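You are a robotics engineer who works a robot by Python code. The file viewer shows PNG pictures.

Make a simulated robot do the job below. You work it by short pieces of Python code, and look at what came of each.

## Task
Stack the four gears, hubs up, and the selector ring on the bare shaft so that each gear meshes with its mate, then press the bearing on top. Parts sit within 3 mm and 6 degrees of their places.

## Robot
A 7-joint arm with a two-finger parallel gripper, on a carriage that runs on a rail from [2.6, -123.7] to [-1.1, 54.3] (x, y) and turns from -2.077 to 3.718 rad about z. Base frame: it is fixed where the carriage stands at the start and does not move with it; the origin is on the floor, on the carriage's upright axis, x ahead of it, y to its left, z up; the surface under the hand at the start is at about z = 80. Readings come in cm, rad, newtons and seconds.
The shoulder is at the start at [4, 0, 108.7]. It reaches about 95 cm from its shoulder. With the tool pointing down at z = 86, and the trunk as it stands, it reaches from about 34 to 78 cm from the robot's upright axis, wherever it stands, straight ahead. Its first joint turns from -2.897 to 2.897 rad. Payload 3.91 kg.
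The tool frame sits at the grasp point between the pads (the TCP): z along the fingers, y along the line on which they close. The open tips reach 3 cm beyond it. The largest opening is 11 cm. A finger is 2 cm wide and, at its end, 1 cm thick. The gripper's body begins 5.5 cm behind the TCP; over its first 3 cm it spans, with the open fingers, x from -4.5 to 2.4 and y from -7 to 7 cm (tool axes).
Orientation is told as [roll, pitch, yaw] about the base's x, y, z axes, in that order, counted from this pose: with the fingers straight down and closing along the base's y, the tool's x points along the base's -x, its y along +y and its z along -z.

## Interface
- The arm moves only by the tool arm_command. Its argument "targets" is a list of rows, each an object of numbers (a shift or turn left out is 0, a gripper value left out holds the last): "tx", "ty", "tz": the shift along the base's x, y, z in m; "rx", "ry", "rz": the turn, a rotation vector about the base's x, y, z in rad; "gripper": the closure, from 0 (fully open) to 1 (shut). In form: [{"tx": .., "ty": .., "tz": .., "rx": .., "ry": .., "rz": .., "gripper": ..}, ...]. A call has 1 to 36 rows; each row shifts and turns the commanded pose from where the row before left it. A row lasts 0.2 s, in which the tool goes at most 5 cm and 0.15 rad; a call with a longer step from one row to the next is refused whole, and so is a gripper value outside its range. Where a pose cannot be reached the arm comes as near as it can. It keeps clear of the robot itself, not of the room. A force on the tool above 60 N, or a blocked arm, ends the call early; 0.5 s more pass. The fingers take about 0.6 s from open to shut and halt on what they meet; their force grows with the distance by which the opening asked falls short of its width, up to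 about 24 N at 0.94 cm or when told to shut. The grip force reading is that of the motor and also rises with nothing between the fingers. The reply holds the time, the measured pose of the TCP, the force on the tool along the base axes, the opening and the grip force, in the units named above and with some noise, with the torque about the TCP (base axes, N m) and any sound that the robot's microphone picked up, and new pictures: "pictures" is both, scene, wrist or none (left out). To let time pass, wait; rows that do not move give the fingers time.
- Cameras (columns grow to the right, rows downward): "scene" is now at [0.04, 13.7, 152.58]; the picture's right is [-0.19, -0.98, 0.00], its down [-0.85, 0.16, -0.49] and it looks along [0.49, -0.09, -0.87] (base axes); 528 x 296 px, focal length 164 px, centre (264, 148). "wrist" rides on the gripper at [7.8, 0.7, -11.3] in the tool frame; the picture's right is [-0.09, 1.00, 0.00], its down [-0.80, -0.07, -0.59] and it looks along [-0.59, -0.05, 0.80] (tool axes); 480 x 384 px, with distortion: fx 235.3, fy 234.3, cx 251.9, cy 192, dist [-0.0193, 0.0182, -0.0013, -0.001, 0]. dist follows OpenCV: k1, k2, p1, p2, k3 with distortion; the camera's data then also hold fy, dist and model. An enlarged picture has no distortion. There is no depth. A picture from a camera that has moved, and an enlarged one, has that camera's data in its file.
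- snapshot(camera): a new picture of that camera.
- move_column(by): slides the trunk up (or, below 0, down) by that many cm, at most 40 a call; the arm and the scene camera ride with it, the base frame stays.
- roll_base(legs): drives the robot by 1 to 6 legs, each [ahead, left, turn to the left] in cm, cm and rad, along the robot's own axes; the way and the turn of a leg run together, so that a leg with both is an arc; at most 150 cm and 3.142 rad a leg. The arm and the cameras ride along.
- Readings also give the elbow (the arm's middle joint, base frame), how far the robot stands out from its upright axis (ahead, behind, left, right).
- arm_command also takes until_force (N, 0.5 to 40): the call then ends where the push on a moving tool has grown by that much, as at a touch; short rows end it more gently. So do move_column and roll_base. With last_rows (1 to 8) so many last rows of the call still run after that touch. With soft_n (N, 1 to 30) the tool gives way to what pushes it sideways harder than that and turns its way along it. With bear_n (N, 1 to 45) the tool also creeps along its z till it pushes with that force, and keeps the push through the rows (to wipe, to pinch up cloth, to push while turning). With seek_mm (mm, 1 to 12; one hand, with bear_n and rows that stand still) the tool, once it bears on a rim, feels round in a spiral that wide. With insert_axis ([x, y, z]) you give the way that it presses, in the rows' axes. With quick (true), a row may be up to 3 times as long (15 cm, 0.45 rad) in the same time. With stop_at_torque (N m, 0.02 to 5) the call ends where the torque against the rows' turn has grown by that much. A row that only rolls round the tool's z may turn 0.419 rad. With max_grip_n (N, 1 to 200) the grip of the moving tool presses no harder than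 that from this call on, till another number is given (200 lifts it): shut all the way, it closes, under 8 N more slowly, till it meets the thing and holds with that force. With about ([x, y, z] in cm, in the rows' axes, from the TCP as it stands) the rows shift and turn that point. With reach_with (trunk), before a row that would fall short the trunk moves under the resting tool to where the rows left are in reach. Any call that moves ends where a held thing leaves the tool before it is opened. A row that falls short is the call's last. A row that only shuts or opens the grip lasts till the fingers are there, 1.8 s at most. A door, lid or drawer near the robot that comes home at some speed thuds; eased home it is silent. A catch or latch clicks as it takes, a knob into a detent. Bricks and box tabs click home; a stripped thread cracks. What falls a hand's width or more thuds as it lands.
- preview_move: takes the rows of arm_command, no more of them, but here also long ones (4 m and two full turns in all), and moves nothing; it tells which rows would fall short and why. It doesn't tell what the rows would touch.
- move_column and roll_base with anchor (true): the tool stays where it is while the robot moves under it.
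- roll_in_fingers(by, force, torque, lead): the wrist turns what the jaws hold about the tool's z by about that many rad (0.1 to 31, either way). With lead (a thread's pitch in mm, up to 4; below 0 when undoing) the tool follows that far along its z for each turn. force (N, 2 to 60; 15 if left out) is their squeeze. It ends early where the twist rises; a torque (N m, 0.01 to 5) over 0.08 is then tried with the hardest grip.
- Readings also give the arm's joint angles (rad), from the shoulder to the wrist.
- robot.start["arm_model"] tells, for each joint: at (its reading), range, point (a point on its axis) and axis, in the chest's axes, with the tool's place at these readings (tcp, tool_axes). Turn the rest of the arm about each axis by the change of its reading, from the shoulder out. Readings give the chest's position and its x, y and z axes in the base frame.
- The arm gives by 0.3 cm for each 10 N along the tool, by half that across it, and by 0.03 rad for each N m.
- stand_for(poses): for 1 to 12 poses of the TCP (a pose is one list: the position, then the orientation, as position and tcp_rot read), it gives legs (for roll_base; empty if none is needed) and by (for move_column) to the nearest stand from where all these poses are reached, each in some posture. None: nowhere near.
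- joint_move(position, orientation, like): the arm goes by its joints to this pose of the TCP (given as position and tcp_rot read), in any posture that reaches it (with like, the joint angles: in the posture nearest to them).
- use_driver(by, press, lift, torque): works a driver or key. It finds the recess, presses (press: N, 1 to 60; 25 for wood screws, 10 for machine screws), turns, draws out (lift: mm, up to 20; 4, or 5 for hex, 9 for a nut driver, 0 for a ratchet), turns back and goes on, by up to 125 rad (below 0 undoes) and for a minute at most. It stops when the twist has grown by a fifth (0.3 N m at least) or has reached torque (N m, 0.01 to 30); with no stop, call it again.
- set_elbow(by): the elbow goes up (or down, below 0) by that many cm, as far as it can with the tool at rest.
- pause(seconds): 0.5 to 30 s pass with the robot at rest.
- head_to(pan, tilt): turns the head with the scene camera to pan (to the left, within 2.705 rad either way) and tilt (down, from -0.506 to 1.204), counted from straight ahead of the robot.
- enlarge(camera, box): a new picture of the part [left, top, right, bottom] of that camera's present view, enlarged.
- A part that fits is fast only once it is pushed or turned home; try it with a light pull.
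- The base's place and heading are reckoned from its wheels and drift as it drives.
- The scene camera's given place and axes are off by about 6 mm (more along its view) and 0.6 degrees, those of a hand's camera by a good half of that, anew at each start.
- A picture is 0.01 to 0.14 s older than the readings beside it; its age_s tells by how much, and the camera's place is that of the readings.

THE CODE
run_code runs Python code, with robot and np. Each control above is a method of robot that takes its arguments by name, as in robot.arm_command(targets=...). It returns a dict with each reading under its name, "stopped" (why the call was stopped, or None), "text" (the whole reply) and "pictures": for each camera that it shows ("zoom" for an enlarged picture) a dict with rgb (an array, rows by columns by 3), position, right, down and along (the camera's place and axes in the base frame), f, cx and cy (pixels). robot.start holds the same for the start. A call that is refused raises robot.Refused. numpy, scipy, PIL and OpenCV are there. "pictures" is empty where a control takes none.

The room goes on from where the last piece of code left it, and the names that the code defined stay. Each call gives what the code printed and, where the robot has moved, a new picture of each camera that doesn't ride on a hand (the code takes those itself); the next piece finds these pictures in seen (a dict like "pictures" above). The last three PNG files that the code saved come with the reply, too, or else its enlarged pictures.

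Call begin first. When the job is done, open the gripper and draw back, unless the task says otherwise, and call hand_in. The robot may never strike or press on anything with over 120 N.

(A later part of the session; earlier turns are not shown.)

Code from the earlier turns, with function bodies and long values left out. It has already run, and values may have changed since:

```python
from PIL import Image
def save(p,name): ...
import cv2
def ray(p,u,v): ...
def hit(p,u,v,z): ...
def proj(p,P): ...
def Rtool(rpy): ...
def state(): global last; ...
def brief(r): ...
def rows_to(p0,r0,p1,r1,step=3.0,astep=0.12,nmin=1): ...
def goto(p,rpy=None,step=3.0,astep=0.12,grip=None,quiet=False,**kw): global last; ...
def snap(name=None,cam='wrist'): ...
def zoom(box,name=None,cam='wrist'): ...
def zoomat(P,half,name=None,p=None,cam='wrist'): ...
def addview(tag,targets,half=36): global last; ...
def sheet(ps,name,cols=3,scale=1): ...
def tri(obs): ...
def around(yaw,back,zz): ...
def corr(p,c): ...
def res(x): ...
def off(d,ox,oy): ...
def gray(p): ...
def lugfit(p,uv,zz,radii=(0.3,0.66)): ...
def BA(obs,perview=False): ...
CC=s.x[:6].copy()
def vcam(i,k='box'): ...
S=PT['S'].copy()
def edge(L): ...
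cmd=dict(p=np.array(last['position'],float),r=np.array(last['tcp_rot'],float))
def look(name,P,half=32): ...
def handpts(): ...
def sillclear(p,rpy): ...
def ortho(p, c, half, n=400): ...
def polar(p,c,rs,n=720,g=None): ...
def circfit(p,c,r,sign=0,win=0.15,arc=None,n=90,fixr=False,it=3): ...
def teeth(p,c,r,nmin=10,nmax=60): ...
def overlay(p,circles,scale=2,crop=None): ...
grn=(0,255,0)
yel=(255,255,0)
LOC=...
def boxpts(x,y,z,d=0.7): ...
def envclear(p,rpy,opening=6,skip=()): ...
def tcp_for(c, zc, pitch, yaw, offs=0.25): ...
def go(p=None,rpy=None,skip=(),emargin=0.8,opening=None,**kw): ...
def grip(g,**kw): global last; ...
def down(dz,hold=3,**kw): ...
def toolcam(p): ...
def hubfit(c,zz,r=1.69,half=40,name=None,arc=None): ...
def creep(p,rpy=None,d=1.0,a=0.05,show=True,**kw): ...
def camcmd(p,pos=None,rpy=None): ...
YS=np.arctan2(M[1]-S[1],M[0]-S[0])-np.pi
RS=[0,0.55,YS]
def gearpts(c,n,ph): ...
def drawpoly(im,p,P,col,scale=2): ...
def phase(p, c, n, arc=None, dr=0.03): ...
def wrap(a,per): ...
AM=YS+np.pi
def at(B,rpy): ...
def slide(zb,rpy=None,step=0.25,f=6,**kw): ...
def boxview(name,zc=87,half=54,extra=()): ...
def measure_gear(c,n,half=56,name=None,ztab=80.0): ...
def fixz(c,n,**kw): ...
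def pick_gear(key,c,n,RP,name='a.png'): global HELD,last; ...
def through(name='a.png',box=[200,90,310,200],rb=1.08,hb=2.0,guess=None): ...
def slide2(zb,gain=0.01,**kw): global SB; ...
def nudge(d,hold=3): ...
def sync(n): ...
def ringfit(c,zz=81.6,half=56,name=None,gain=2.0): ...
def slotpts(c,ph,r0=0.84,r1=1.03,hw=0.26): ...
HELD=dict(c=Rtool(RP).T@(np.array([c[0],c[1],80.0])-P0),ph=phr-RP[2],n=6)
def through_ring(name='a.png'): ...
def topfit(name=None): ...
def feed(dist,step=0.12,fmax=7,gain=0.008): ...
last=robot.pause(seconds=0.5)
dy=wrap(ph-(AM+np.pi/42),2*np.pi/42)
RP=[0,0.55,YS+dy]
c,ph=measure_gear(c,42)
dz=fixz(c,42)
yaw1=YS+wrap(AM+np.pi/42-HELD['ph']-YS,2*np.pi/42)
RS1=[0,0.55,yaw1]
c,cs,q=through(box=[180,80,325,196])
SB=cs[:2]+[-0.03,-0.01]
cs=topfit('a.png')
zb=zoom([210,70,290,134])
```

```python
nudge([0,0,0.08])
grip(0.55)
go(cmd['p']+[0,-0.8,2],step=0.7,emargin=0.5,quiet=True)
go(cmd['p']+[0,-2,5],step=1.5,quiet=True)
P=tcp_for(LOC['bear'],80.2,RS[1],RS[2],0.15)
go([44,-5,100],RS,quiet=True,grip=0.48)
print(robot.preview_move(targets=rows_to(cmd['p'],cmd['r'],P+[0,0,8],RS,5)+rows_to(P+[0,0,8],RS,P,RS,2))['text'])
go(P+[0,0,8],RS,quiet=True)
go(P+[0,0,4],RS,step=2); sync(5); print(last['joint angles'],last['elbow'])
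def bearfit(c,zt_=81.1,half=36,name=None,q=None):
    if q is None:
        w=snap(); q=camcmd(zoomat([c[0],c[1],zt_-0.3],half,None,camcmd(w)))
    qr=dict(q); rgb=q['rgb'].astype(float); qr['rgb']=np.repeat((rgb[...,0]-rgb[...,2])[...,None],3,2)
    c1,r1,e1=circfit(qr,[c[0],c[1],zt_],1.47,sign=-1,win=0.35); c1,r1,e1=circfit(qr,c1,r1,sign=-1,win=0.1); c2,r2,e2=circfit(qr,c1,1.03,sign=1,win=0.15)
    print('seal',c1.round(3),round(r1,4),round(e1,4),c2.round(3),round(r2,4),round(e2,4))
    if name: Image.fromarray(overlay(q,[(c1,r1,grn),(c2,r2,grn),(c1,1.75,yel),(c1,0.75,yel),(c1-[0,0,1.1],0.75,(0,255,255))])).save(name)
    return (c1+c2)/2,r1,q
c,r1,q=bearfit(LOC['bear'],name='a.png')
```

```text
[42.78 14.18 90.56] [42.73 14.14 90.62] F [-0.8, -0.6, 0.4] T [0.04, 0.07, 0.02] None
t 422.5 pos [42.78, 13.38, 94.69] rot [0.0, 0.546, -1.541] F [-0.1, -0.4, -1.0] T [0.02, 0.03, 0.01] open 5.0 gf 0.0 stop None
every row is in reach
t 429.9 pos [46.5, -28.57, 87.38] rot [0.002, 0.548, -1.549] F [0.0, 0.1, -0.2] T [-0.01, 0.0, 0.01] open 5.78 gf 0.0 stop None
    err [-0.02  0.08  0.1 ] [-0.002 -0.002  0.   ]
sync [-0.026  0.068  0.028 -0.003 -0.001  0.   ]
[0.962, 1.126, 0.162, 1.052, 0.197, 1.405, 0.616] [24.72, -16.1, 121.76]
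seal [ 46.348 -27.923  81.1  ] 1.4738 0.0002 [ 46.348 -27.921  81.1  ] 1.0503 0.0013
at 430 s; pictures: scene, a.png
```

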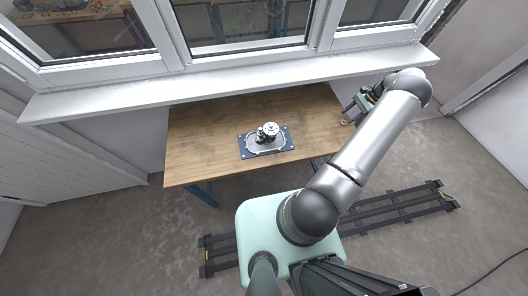

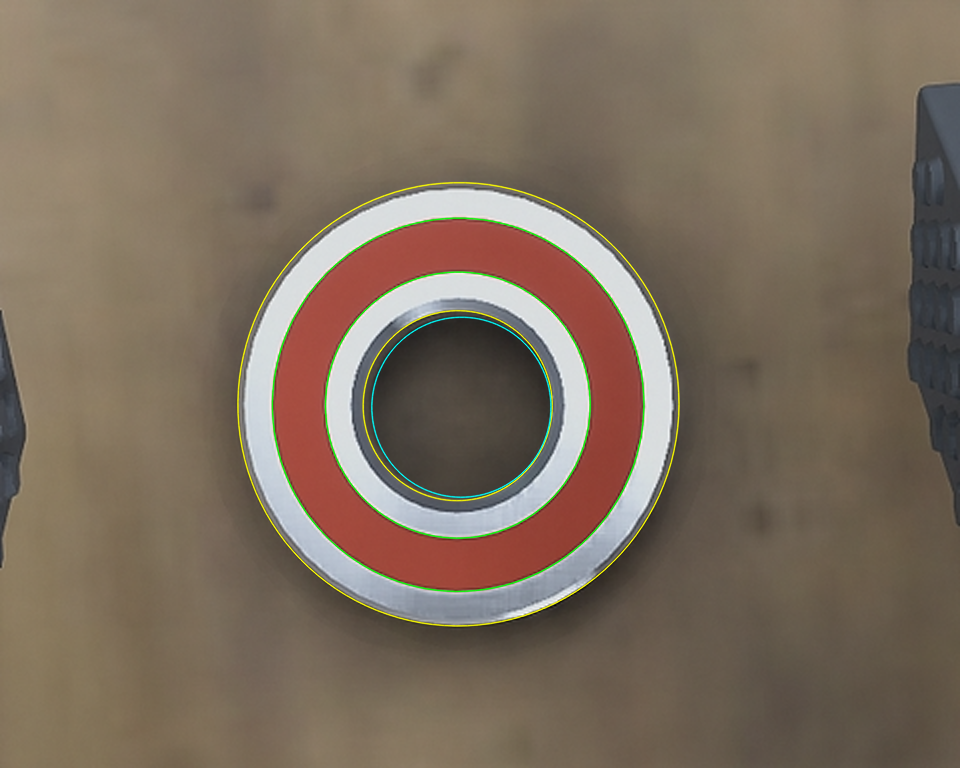

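```python
go(tcp_for(c,80.15,RS[1],RS[2],0.12)+[0,0,1.4],RS,skip=('bear',),step=1)
c,r1,q=bearfit(c,half=44)
go(tcp_for(c,80.13,RS[1],RS[2],0.12),RS,step=0.2,emargin=None,until_force=4)
grip(1.0); last=robot.pause(seconds=0.5); brief(last)
P0=cmd['p'].copy(); BOXB=[200,115,305,199]
c0,r0,q=bearfit(c,q=camcmd(zoom(BOXB)))
del LOC['bear']
go(cmd['p']+[0,0,3],step=0.7,emargin=None)
c,r1,q=bearfit(c0,q=camcmd(zoom(BOXB),P0),name='b.png')
HELD=dict(c=Rtool(RS).T@(np.array([c[0],c[1],80.0])-P0),ph=0,n=1); print(HELD)
SB=np.array([42.76,14.15])
go(at([44,-22,97],RS),RS,step=2,quiet=True)
go(at([SB[0],SB[1],97],RS),RS,step=2.5,quiet=True)
go(at([SB[0],SB[1],94.6],RS),RS,step=0.8)
cs=topfit('a.png')
```

```text
t 430.9 pos [46.4, -28.86, 84.67] rot [0.001, 0.547, -1.549] F [0.6, 0.9, 0.0] T [0.01, 0.01, 0.02] open 5.78 gf 0.1 stop None
    err [ 0.04 -0.1   0.04] [-0.003 -0.001  0.001]
seal [ 46.42  -27.797  81.1  ] 1.4663 0.0001 [ 46.419 -27.795  81.1  ] 1.0461 0.0013
t 432.9 pos [46.41, -28.65, 83.2] rot [0.0, 0.549, -1.55] F [0.1, -0.2, 0.0] T [-0.01, 0.0, -0.03] open 5.78 gf 0.1 stop None
    err [-0.03 -0.02 -0.01] [-0.001 -0.     0.   ]
t 433.9 pos [46.41, -28.66, 83.19] rot [0.0, 0.549, -1.55] F [0.9, 0.5, 0.3] T [0.02, 0.04, 0.01] open 3.31 gf 24.7 stop None
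t 434.4 pos [46.41, -28.66, 83.19] rot [0.0, 0.549, -1.55] F [0.2, 0.7, 0.5] T [0.0, -0.01, -0.02] open 3.31 gf 23.7 stop None
seal [ 46.427 -27.889  81.1  ] 1.4693 0.0002 [ 46.424 -27.889  81.1  ] 1.0485 0.0018
t 435.7 pos [46.46, -28.72, 86.22] rot [0.001, 0.548, -1.549] F [-0.5, 0.9, -0.8] T [-0.01, 0.02, 0.0] open 3.31 gf 23.8 stop None
    err [ 0.02 -0.09  0.01] [-0.002 -0.001  0.001]
seal [ 46.427 -27.889  81.1  ] 1.4694 0.0002 [ 46.425 -27.889  81.1  ] 1.0483 0.0014
{'c': array([-1.04493421,  0.0046614 ,  3.12493888]), 'ph': 0, 'n': 1}
t 442.5 pos [42.61, 13.38, 97.91] rot [0.001, 0.548, -1.549] F [-0.2, 0.4, -0.2] T [-0.02, 0.02, 0.0] open 3.31 gf 23.6 stop None
    err [-0.16 -0.03  0.1 ] [-0.002 -0.001  0.001]
B [42.76 14.15 94.6 ] shaft [42.749 14.211 93.92 ] 0.551 0.0042
at 442 s; pictures: scene, b.png, a.png
```

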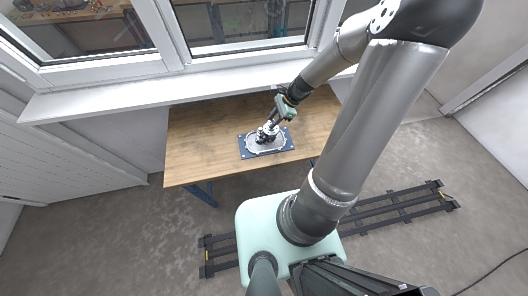

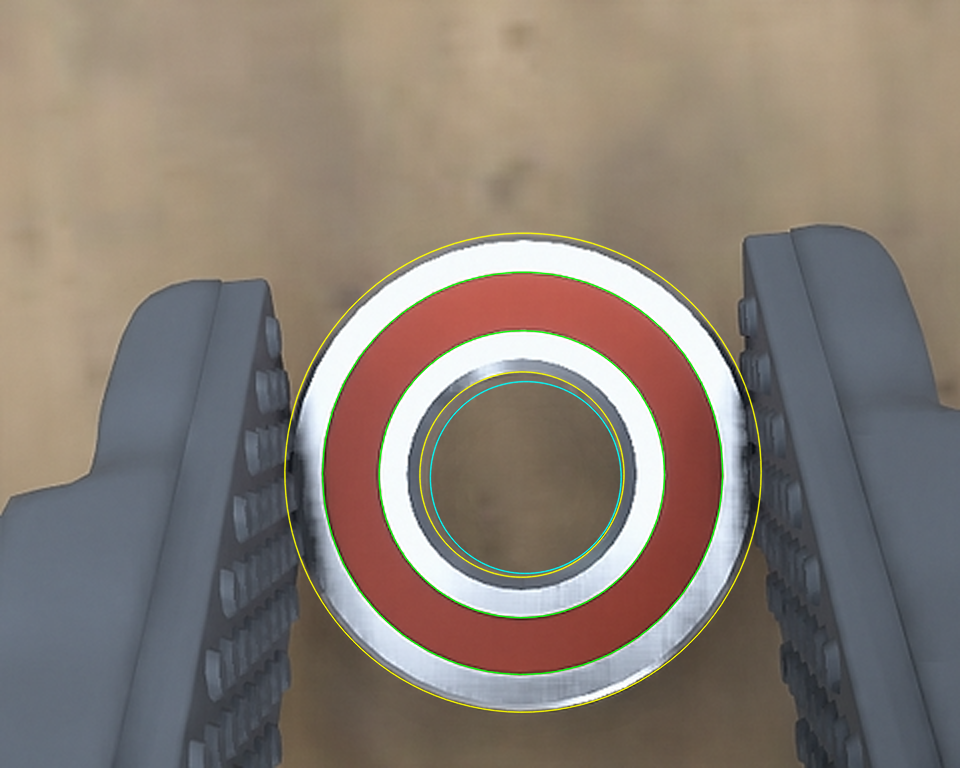

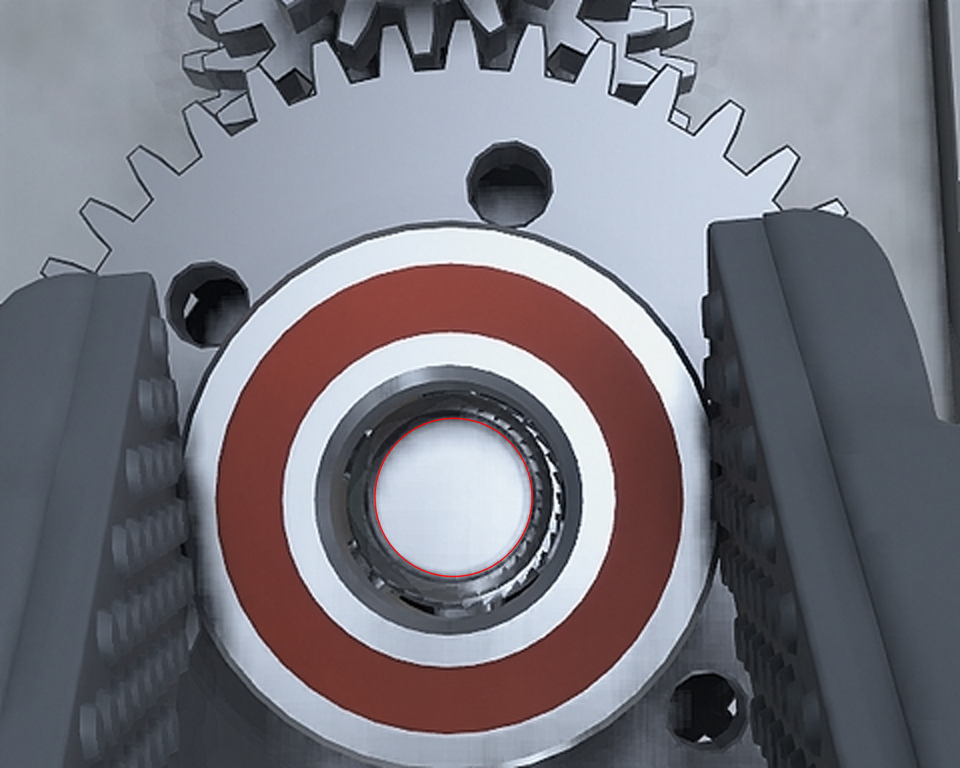

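```python
SB=cs[:2].copy()
slide(94.1,step=0.12,f=5)
cs=topfit()
nudge(np.r_[(cs[:2]-SB)*0.8,0])
feed(1.6,step=0.08,fmax=10)
cs=topfit('a.png')
c,r1,q=bearfit(cs,zt_=(cmd['p']+Rtool(cmd['r'])@HELD['c'])[2]+1.1,q=camcmd(zoom(BOXB)))
```

```text
aim 94.1 cmd [42.75 14.21 94.1 ] meas [42.76 14.3  93.97] F [0.3, -0.3, -1.1] T [0.02, -0.01, -0.01] open 3.31 None
B [42.749 14.211 94.1  ] shaft [42.736 14.176 93.92 ] 0.555 0.0031
[42.74 14.18 94.1 ] [42.76 14.3  93.98] F [-0.2, 0.4, -0.9] T [-0.01, -0.01, -0.02] None
[42.74 14.18 94.02] [42.75 14.13 93.93] F [-0.2, 0.7, -0.4] T [-0.01, 0.02, -0.02] None
[42.74 14.18 93.94] [42.75 14.13 93.94] F [-0.8, 0.2, -1.3] T [0.02, -0.02, -0.04] None
[42.74 14.18 93.86] [42.82 14.01 93.93] F [-1.0, -0.6, -0.1] T [0.0, -0.02, 0.0] None
[42.74 14.18 93.78] [42.77 14.16 93.73] F [-0.5, 0.6, 0.2] T [0.01, -0.01, -0.02] None
[42.74 14.18 93.7 ] [42.77 14.16 93.73] F [-0.3, -0.6, 0.1] T [0.02, 0.0, 0.03] None
[42.74 14.18 93.62] [42.77 14.18 93.7 ] F [-2.3, 2.1, 3.6] T [0.04, 0.13, 0.03] None
[42.72 14.2  93.54] [42.84 14.25 93.54] F [-0.7, -2.4, -0.3] T [-0.06, 0.01, 0.0] None
[42.71 14.18 93.46] [42.74 14.15 93.55] F [-0.5, 0.1, 0.4] T [-0.03, 0.02, -0.01] None
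[42.71 14.18 93.38] [42.73 14.23 93.34] F [0.3, 0.0, -0.7] T [-0.01, 0.01, 0.0] None
[42.71 14.18 93.3 ] [42.72 14.1  93.29] F [-2.6, -0.7, -0.2] T [-0.02, 0.08, 0.03] None
[42.69 14.18 93.22] [42.72 14.1  93.28] F [-2.8, 1.3, -0.1] T [-0.01, 0.07, 0.03] None
[42.67 14.19 93.14] [42.83 14.19 93.22] F [-1.1, -0.2, 0.1] T [-0.01, 0.03, 0.02] None
[42.67 14.19 93.06] [42.79 14.12 93.12] F [-0.6, 0.0, -0.7] T [0.01, -0.03, -0.01] None
[42.67 14.19 92.98] [42.7  14.05 92.99] F [-0.3, 0.0, 0.2] T [0.03, -0.02, 0.01] None
[42.67 14.19 92.9 ] [42.66 14.14 92.9 ] F [-0.1, 0.2, -1.0] T [-0.01, -0.01, 0.02] None
[42.67 14.19 92.82] [42.66 14.14 92.9 ] F [-0.1, 0.7, -0.5] T [0.01, -0.01, 0.0] None
[42.67 14.19 92.74] [42.77 14.09 92.81] F [0.9, 0.0, -0.8] T [0.04, 0.02, 0.01] None
[42.67 14.19 92.66] [42.82 14.16 92.7 ] F [0.0, 0.1, 0.7] T [0.0, 0.0, -0.02] None
[42.67 14.19 92.58] [42.82 14.16 92.7 ] F [-0.7, -0.8, 1.0] T [0.03, 0.0, -0.02] None
[42.67 14.19 92.5 ] [42.82 14.16 92.7 ] F [-0.5, 0.5, 4.0] T [-0.01, -0.01, 0.01] None
B [42.671 14.185 92.5  ] shaft [42.717 14.188 93.92 ] 0.566 0.0047
seal [42.671 14.187 93.6  ] 1.4694 0.0 [42.67  14.186 93.6  ] 1.0488 0.0012
at 463 s; pictures: scene, a.png
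```

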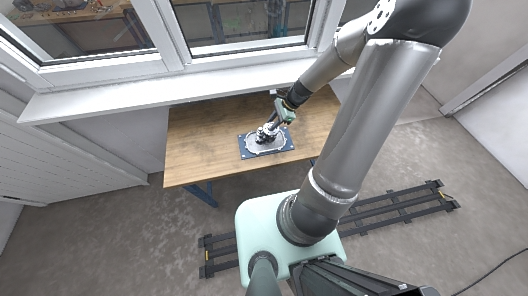

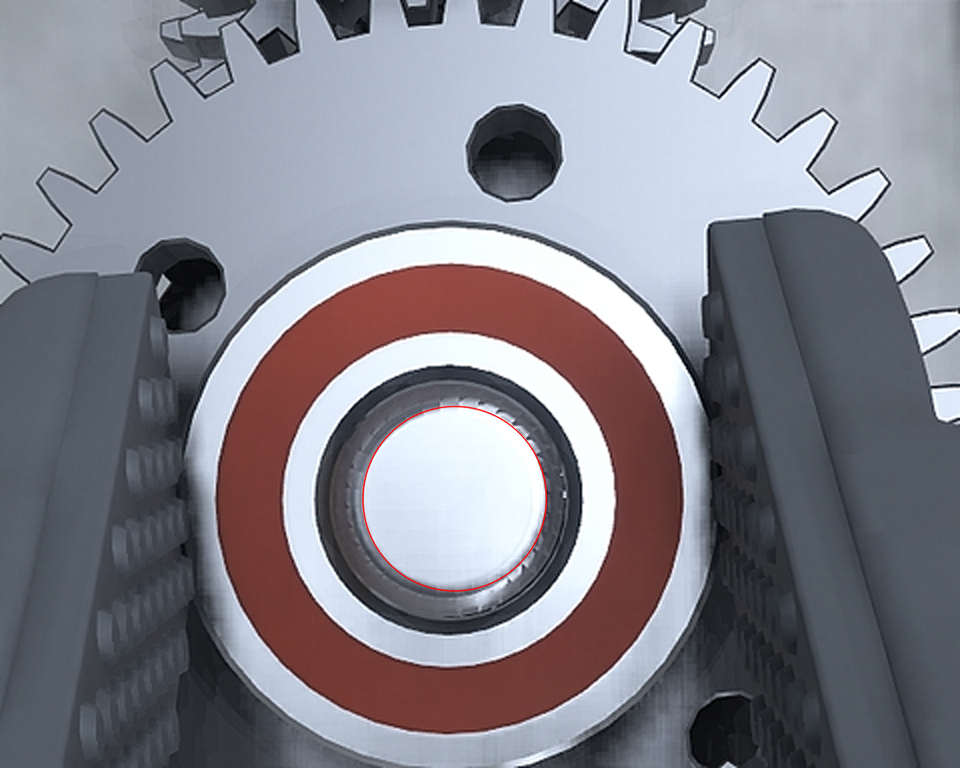

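```python
for i in range(8):
    r=nudge([0,0,-0.08])
    extra=[l for l in r['text'].split('\n') if 'sound' in l.lower() or 'click' in l.lower() or 'hear' in l.lower()]
    if extra: print(extra)
    if r['force'][2]>20: break
print(r['text'])
cs=topfit('a.png')
c,r1,q=bearfit(cs,zt_=(cmd['p']+Rtool(cmd['r'])@HELD['c'])[2]+1.1,q=camcmd(zoom(BOXB)))
```

```text
[42.67 14.19 92.42] [42.82 14.16 92.7 ] F [-1.2, 1.0, 5.9] T [-0.01, 0.01, 0.03] None
[42.67 14.19 92.34] [42.83 14.16 92.69] F [0.0, 1.3, 8.6] T [0.02, 0.01, -0.02] None
[42.67 14.19 92.26] [42.83 14.17 92.69] F [-0.1, 0.7, 12.2] T [0.05, 0.02, -0.01] None
[42.67 14.19 92.18] [42.83 14.17 92.69] F [0.0, 0.9, 14.7] T [0.1, 0.03, 0.03] None
[42.67 14.19 92.1 ] [42.82 14.18 92.7 ] F [-0.5, 1.5, 17.4] T [0.15, 0.06, -0.02] None
[42.67 14.19 92.02] [42.83 14.17 92.67] F [-1.2, 1.4, 19.6] T [0.2, 0.06, 0.02] None
[42.67 14.19 91.94] [42.83 14.17 92.67] F [-1.6, 1.1, 19.8] T [0.13, 0.03, 0.02] None
[42.67 14.19 91.86] [42.83 14.16 92.66] F [-0.8, 3.4, 20.0] T [0.25, 0.01, -0.01] None
t: 470.5
position: [42.83, 13.4, 95.87]
tcp_rot: [0.006, 0.556, -1.546]
force: [-0.8, 3.4, 20.0]
mean force: [-0.44, 3.87, 20.07]
ft_torque: [0.25, 0.01, -0.01]
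opening: 3.31
grip_force: 24.4
joint angles: [0.632, 0.45, 0.431, 2.185, 0.531, 0.761, 0.894]
elbow: [20.25, 2.82, 141.57]
joints allow a turn about the tool's z of: [2.443, -5.411]
trunk travel left (down, up): [-53.3, 5.7]
robot x, y, heading: [-0.39, 12.79, 0.004]
stands out: [49.2, 20.9, 62.6, 157.8]
chest position: [-0.37, 12.95, 108.75]
chest axes: [[1.0, 0.0001, 0.0008], [-0.0001, 1.0, -0.0002], [-0.0008, 0.0002, 1.0]]
head pan, tilt: [-0.19, 1.054]
stops so far: 1
B [42.671 14.185 91.86 ] shaft [42.733 14.185 93.92 ] 0.542 0.005
seal [42.671 14.192 92.96 ] 1.4721 0.0001 [42.67  14.193 92.96 ] 1.0502 0.0016
at 471 s; pictures: scene, a.png
```

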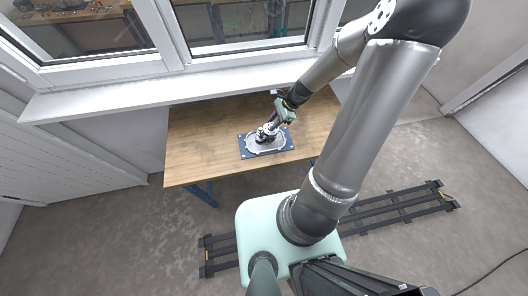

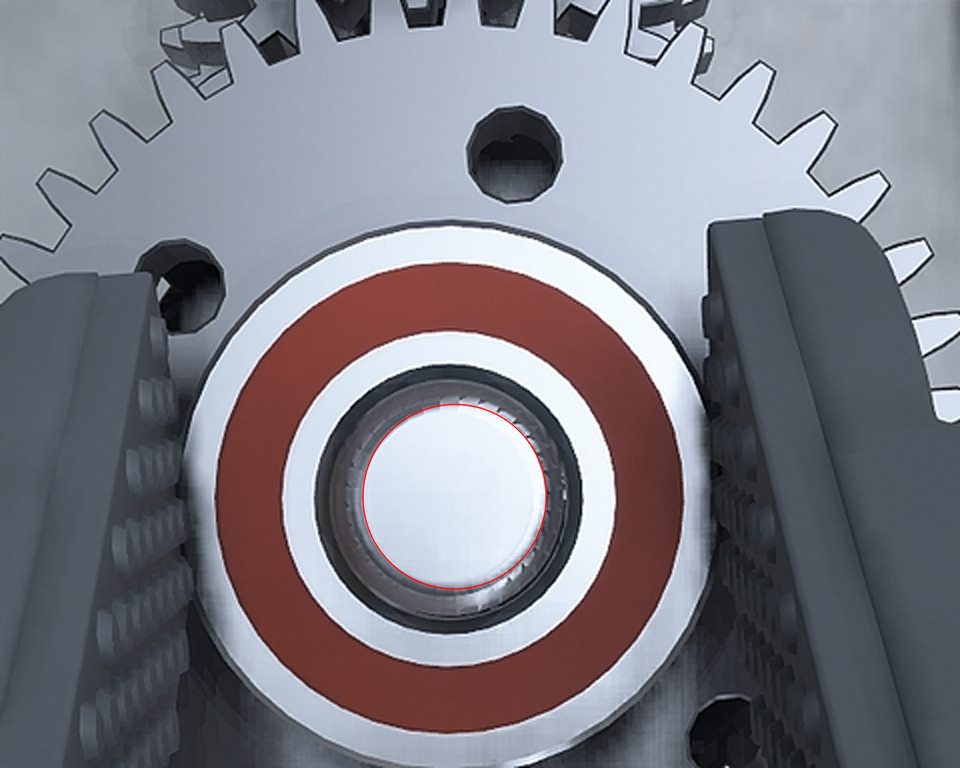

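```python
nudge([0,0,0.5])
for i in range(8):
    r=nudge([0,0,0.07])
    if r['force'][2]<-5: break
cs=topfit('a.png')
```

```text
[42.67 14.19 92.36] [42.83 14.17 92.66] F [0.1, 3.1, 7.2] T [0.2, 0.01, 0.04] None
[42.67 14.19 92.43] [42.83 14.17 92.66] F [0.5, 2.6, 5.8] T [0.19, 0.02, 0.04] None
[42.67 14.19 92.5 ] [42.82 14.17 92.66] F [0.8, 1.2, 5.3] T [0.19, 0.07, -0.02] None
[42.67 14.19 92.57] [42.83 14.17 92.66] F [-2.6, 0.6, 2.3] T [0.13, 0.01, 0.04] None
[42.67 14.19 92.64] [42.83 14.17 92.66] F [-2.7, 0.7, 2.8] T [0.12, 0.07, 0.05] None
[42.67 14.19 92.71] [42.82 14.16 92.66] F [0.6, 0.0, -0.5] T [0.11, 0.04, 0.02] None
[42.67 14.19 92.78] [42.82 14.16 92.66] F [0.4, -1.7, -4.3] T [0.01, 0.04, 0.06] None
[42.67 14.19 92.85] [42.82 14.16 92.67] F [-0.4, -1.5, -8.4] T [-0.04, 0.02, 0.03] None
B [42.671 14.185 92.85 ] shaft [42.71  14.199 93.92 ] 0.578 0.0038
at 478 s; pictures: scene, a.png
```

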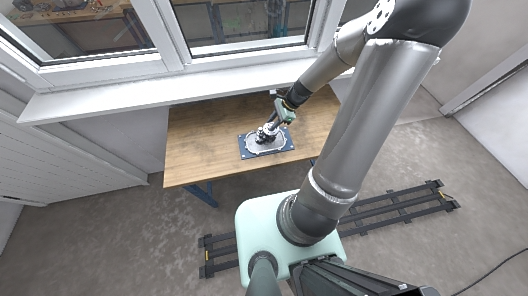

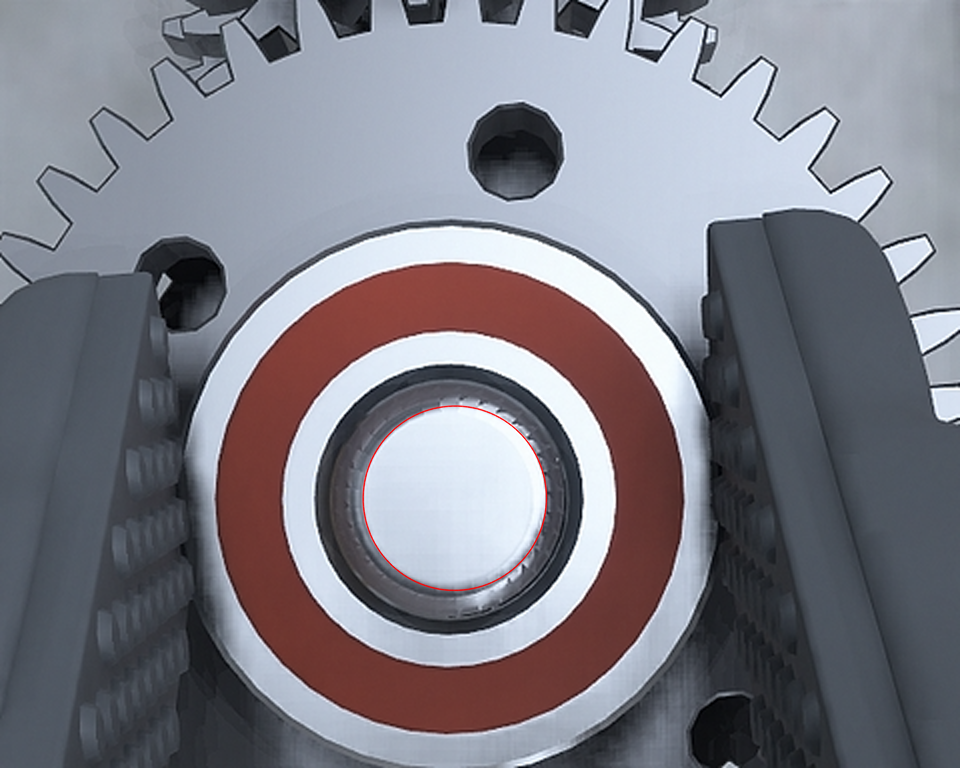

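```python
nudge([0,0,-0.17])
grip(0.5)
go(cmd['p']+[0,-0.8,3],step=0.7,emargin=0.4,quiet=True)
go(cmd['p']+[0,-2,3],step=1.5,quiet=True)
go([42,10,103],[0,0,-0.6],quiet=True,grip=0.0)
# low view from the right, fingers pointing at the stack from 10 cm away
RV=[0,-0.7,1.0]
pos=np.array([S[0]-10.5*np.cos(1.0),S[1]-10.5*np.sin(1.0),91.5])
print(envclear(pos,RV,11))
go([pos[0],pos[1]-2,103],[0,0,1.0],quiet=True)
print(robot.preview_move(targets=rows_to(cmd['p'],cmd['r'],pos+[0,0,4],RV,2)+rows_to(pos+[0,0,4],RV,pos,RV,2))['text'])
```

```text
[42.67 14.19 92.68] [42.82 14.16 92.67] F [-0.8, -0.6, -4.1] T [-0.03, 0.07, 0.03] None
t 479.2 pos [42.8, 13.47, 95.93] rot [0.001, 0.549, -1.549] F [0.3, -0.6, 0.4] T [0.03, -0.02, 0.02] open 5.54 gf 0.0 stop None
{'body': ('shaft', 10.9), 'cam': ('table', 11.4), 'fing': ('case', 6.2), 'sill': 15.0}
every row is in reach
at 487 s; pictures: scene
```

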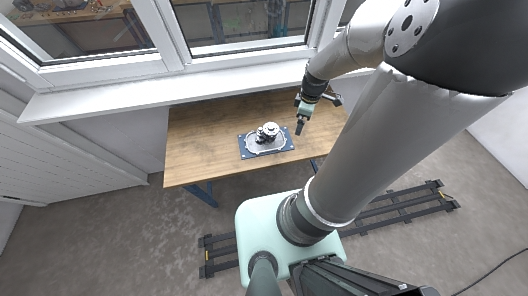

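```python
RV=[0,-0.85,1.0]
pos=np.array([S[0]-10.5*np.cos(1.0)+0.5,S[1]-10.5*np.sin(1.0),93.0])
pv=robot.preview_move(targets=rows_to(cmd['p'],cmd['r'],pos+[0,0,4],RV,2)+rows_to(pos+[0,0,4],RV,pos,RV,2))['text']; print(pv,envclear(pos,RV,11))
if 'every row' in pv:
    go(pos+[0,0,4],RV,astep=0.06,step=1.5,quiet=True); go(pos,RV,step=1); print(last['joint angles'],last['elbow'])
    w=snap(); zp=corr(zoomat([42.8,15.5,88.5],70,None,corr(w,CC)),CC)
    Image.fromarray(cv2.resize(zp['rgb'].astype(np.uint8),None,fx=2,fy=2,interpolation=cv2.INTER_CUBIC)[::-1,::-1]).save('a.png')
    zp2=corr(zoomat([S[0],S[1],92],32,None,corr(w,CC)),CC)
    Image.fromarray(cv2.resize(zp2['rgb'].astype(np.uint8),None,fx=2,fy=2,interpolation=cv2.INTER_CUBIC)[::-1,::-1]).save('b.png')
```

```text
every row is in reach {'body': ('shaft', 12.3), 'cam': ('table', 10.7), 'fing': ('case', 7.6), 'sill': 15.1}
t 491.8 pos [37.66, 5.38, 92.91] rot [0.005, -0.855, 1.002] F [0.4, -0.1, -0.5] T [0.0, 0.01, -0.01] open 11.0 gf 0.1 stop None
    err [ 0.03 -0.08 -0.09] [0.006 0.    0.006]
[1.311, 0.611, 0.703, 2.428, 0.983, 0.572, -2.616] [12.18, -9.78, 138.12]
at 492 s; pictures: scene, a.png, b.png
```

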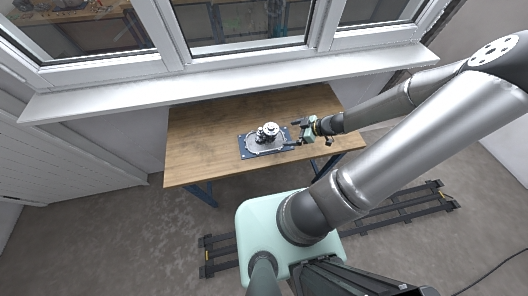

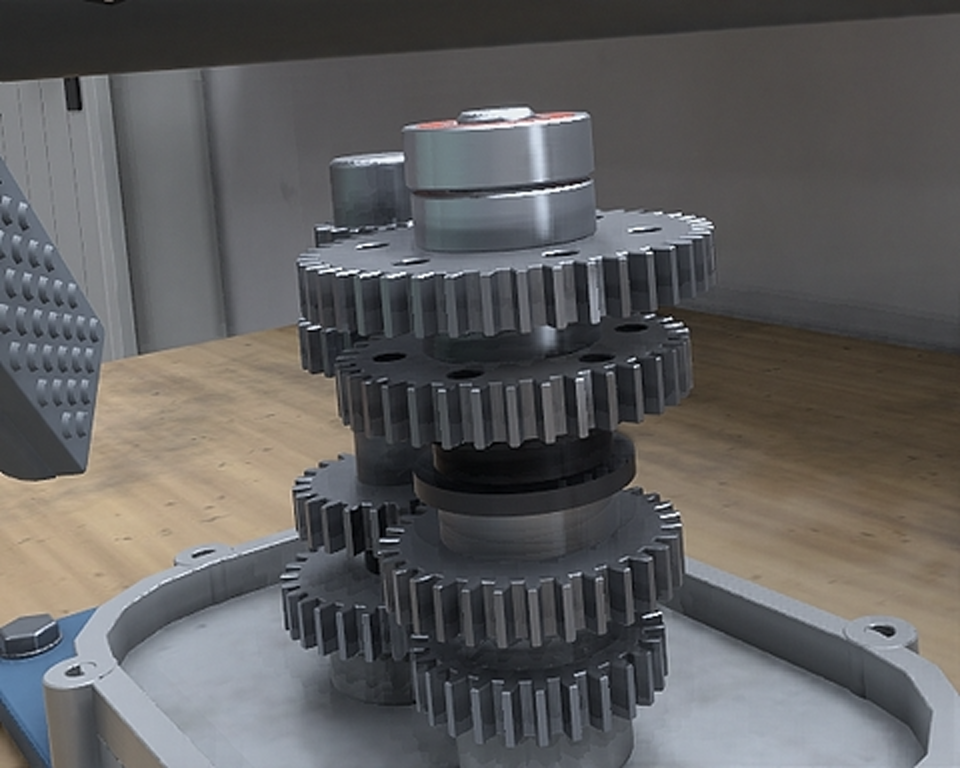

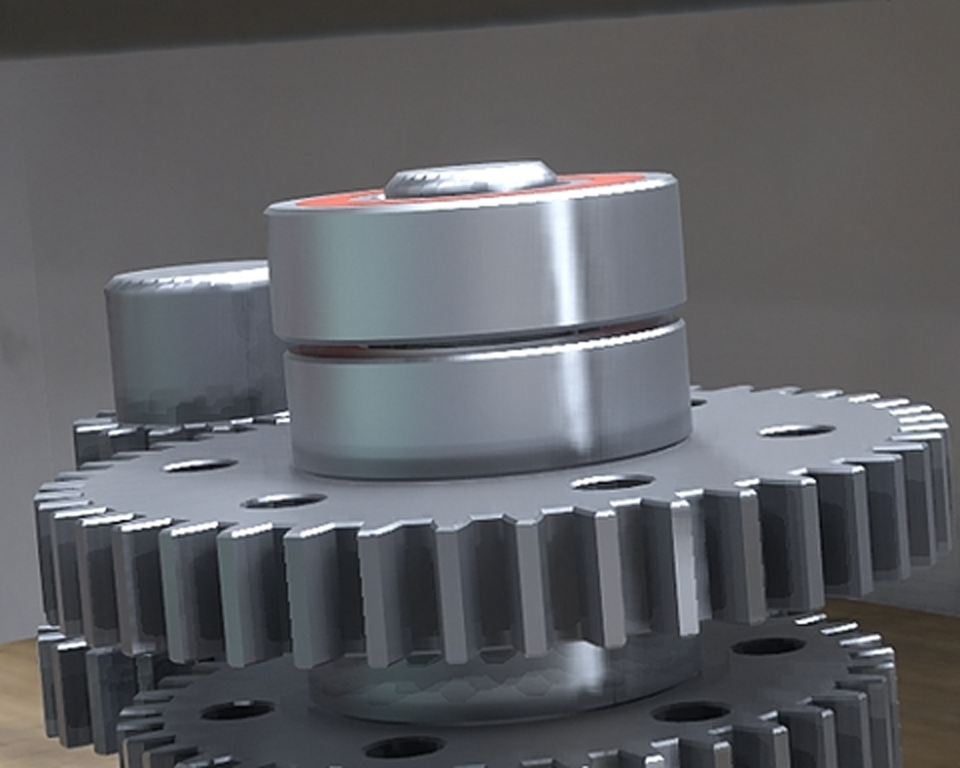

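```python
go(cmd['p']+[0,-1,8],RV,step=1.5,quiet=True)
go([40,10,103],[0,-0.2,0.3],astep=0.08,quiet=True)
tgt=[37.5,17.5,100]; RT=[0,-0.2,0.0]
pv=robot.preview_move(targets=rows_to(cmd['p'],cmd['r'],tgt,RT,2))['text']; print(pv)
if 'every row' in pv: go(tgt,RT,step=1.5,quiet=True)
w=snap(); zp=corr(zoomat([42.8,16.3,88.5],56,None,corr(w,CC)),CC)
Image.fromarray(cv2.resize(zp['rgb'].astype(np.uint8),None,fx=2,fy=2,interpolation=cv2.INTER_CUBIC)[::-1,::-1]).save('a.png')
go([40,12,112],[0,0,0],quiet=True)
go([42,-6,115],[0,0,0],grip=0.0)
zs=zoom([225,108,305,165],'b.png','scene')
```

```text
every row is in reach
t 501.1 pos [42.03, -6.0, 115.04] rot [0.001, -0.004, 0.003] F [0.2, -0.8, 0.1] T [-0.03, 0.02, 0.01] open 11.0 gf 0.1 stop None
    err [0.03 0.   0.04] [ 0.001 -0.004  0.003]
at 501 s; pictures: scene, a.png, b.png
```

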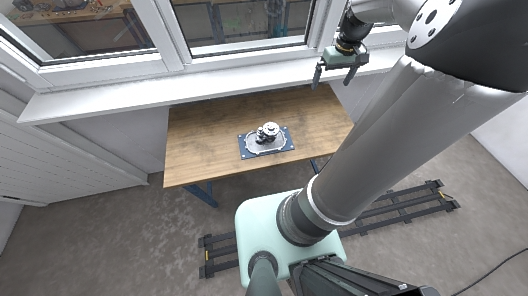

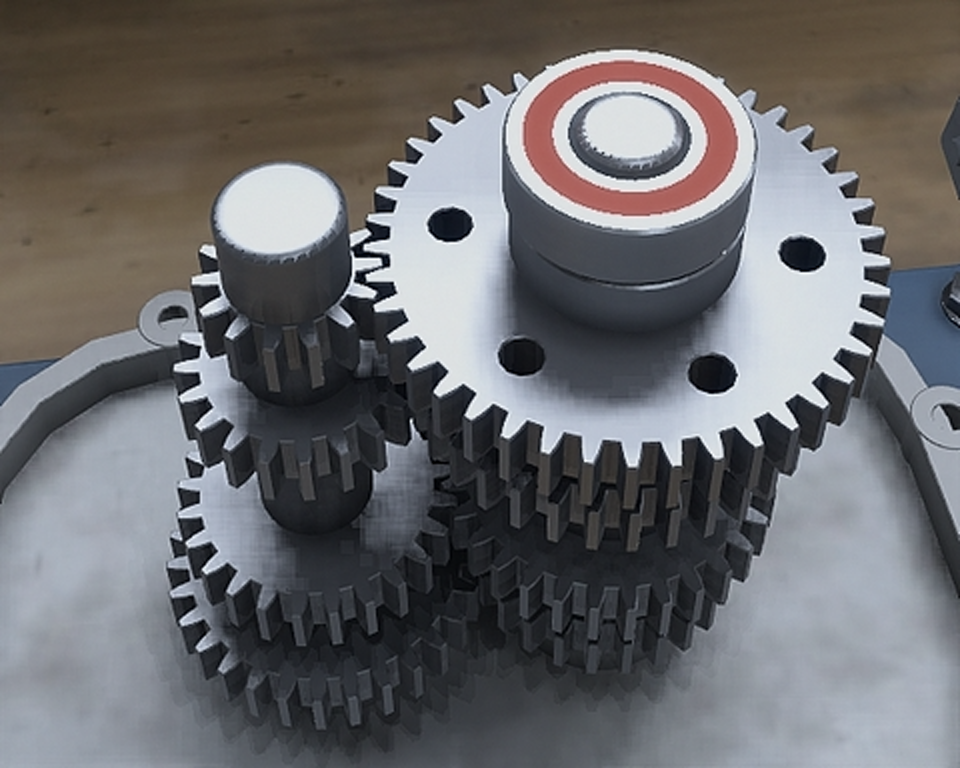

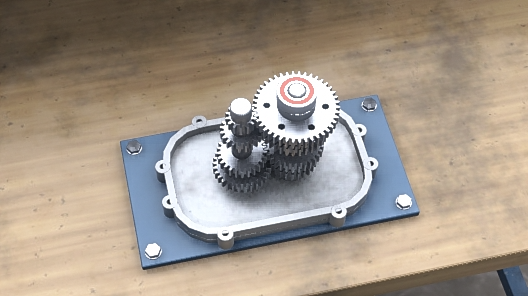

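Request:
hand_in()

```text
Handed in.
```

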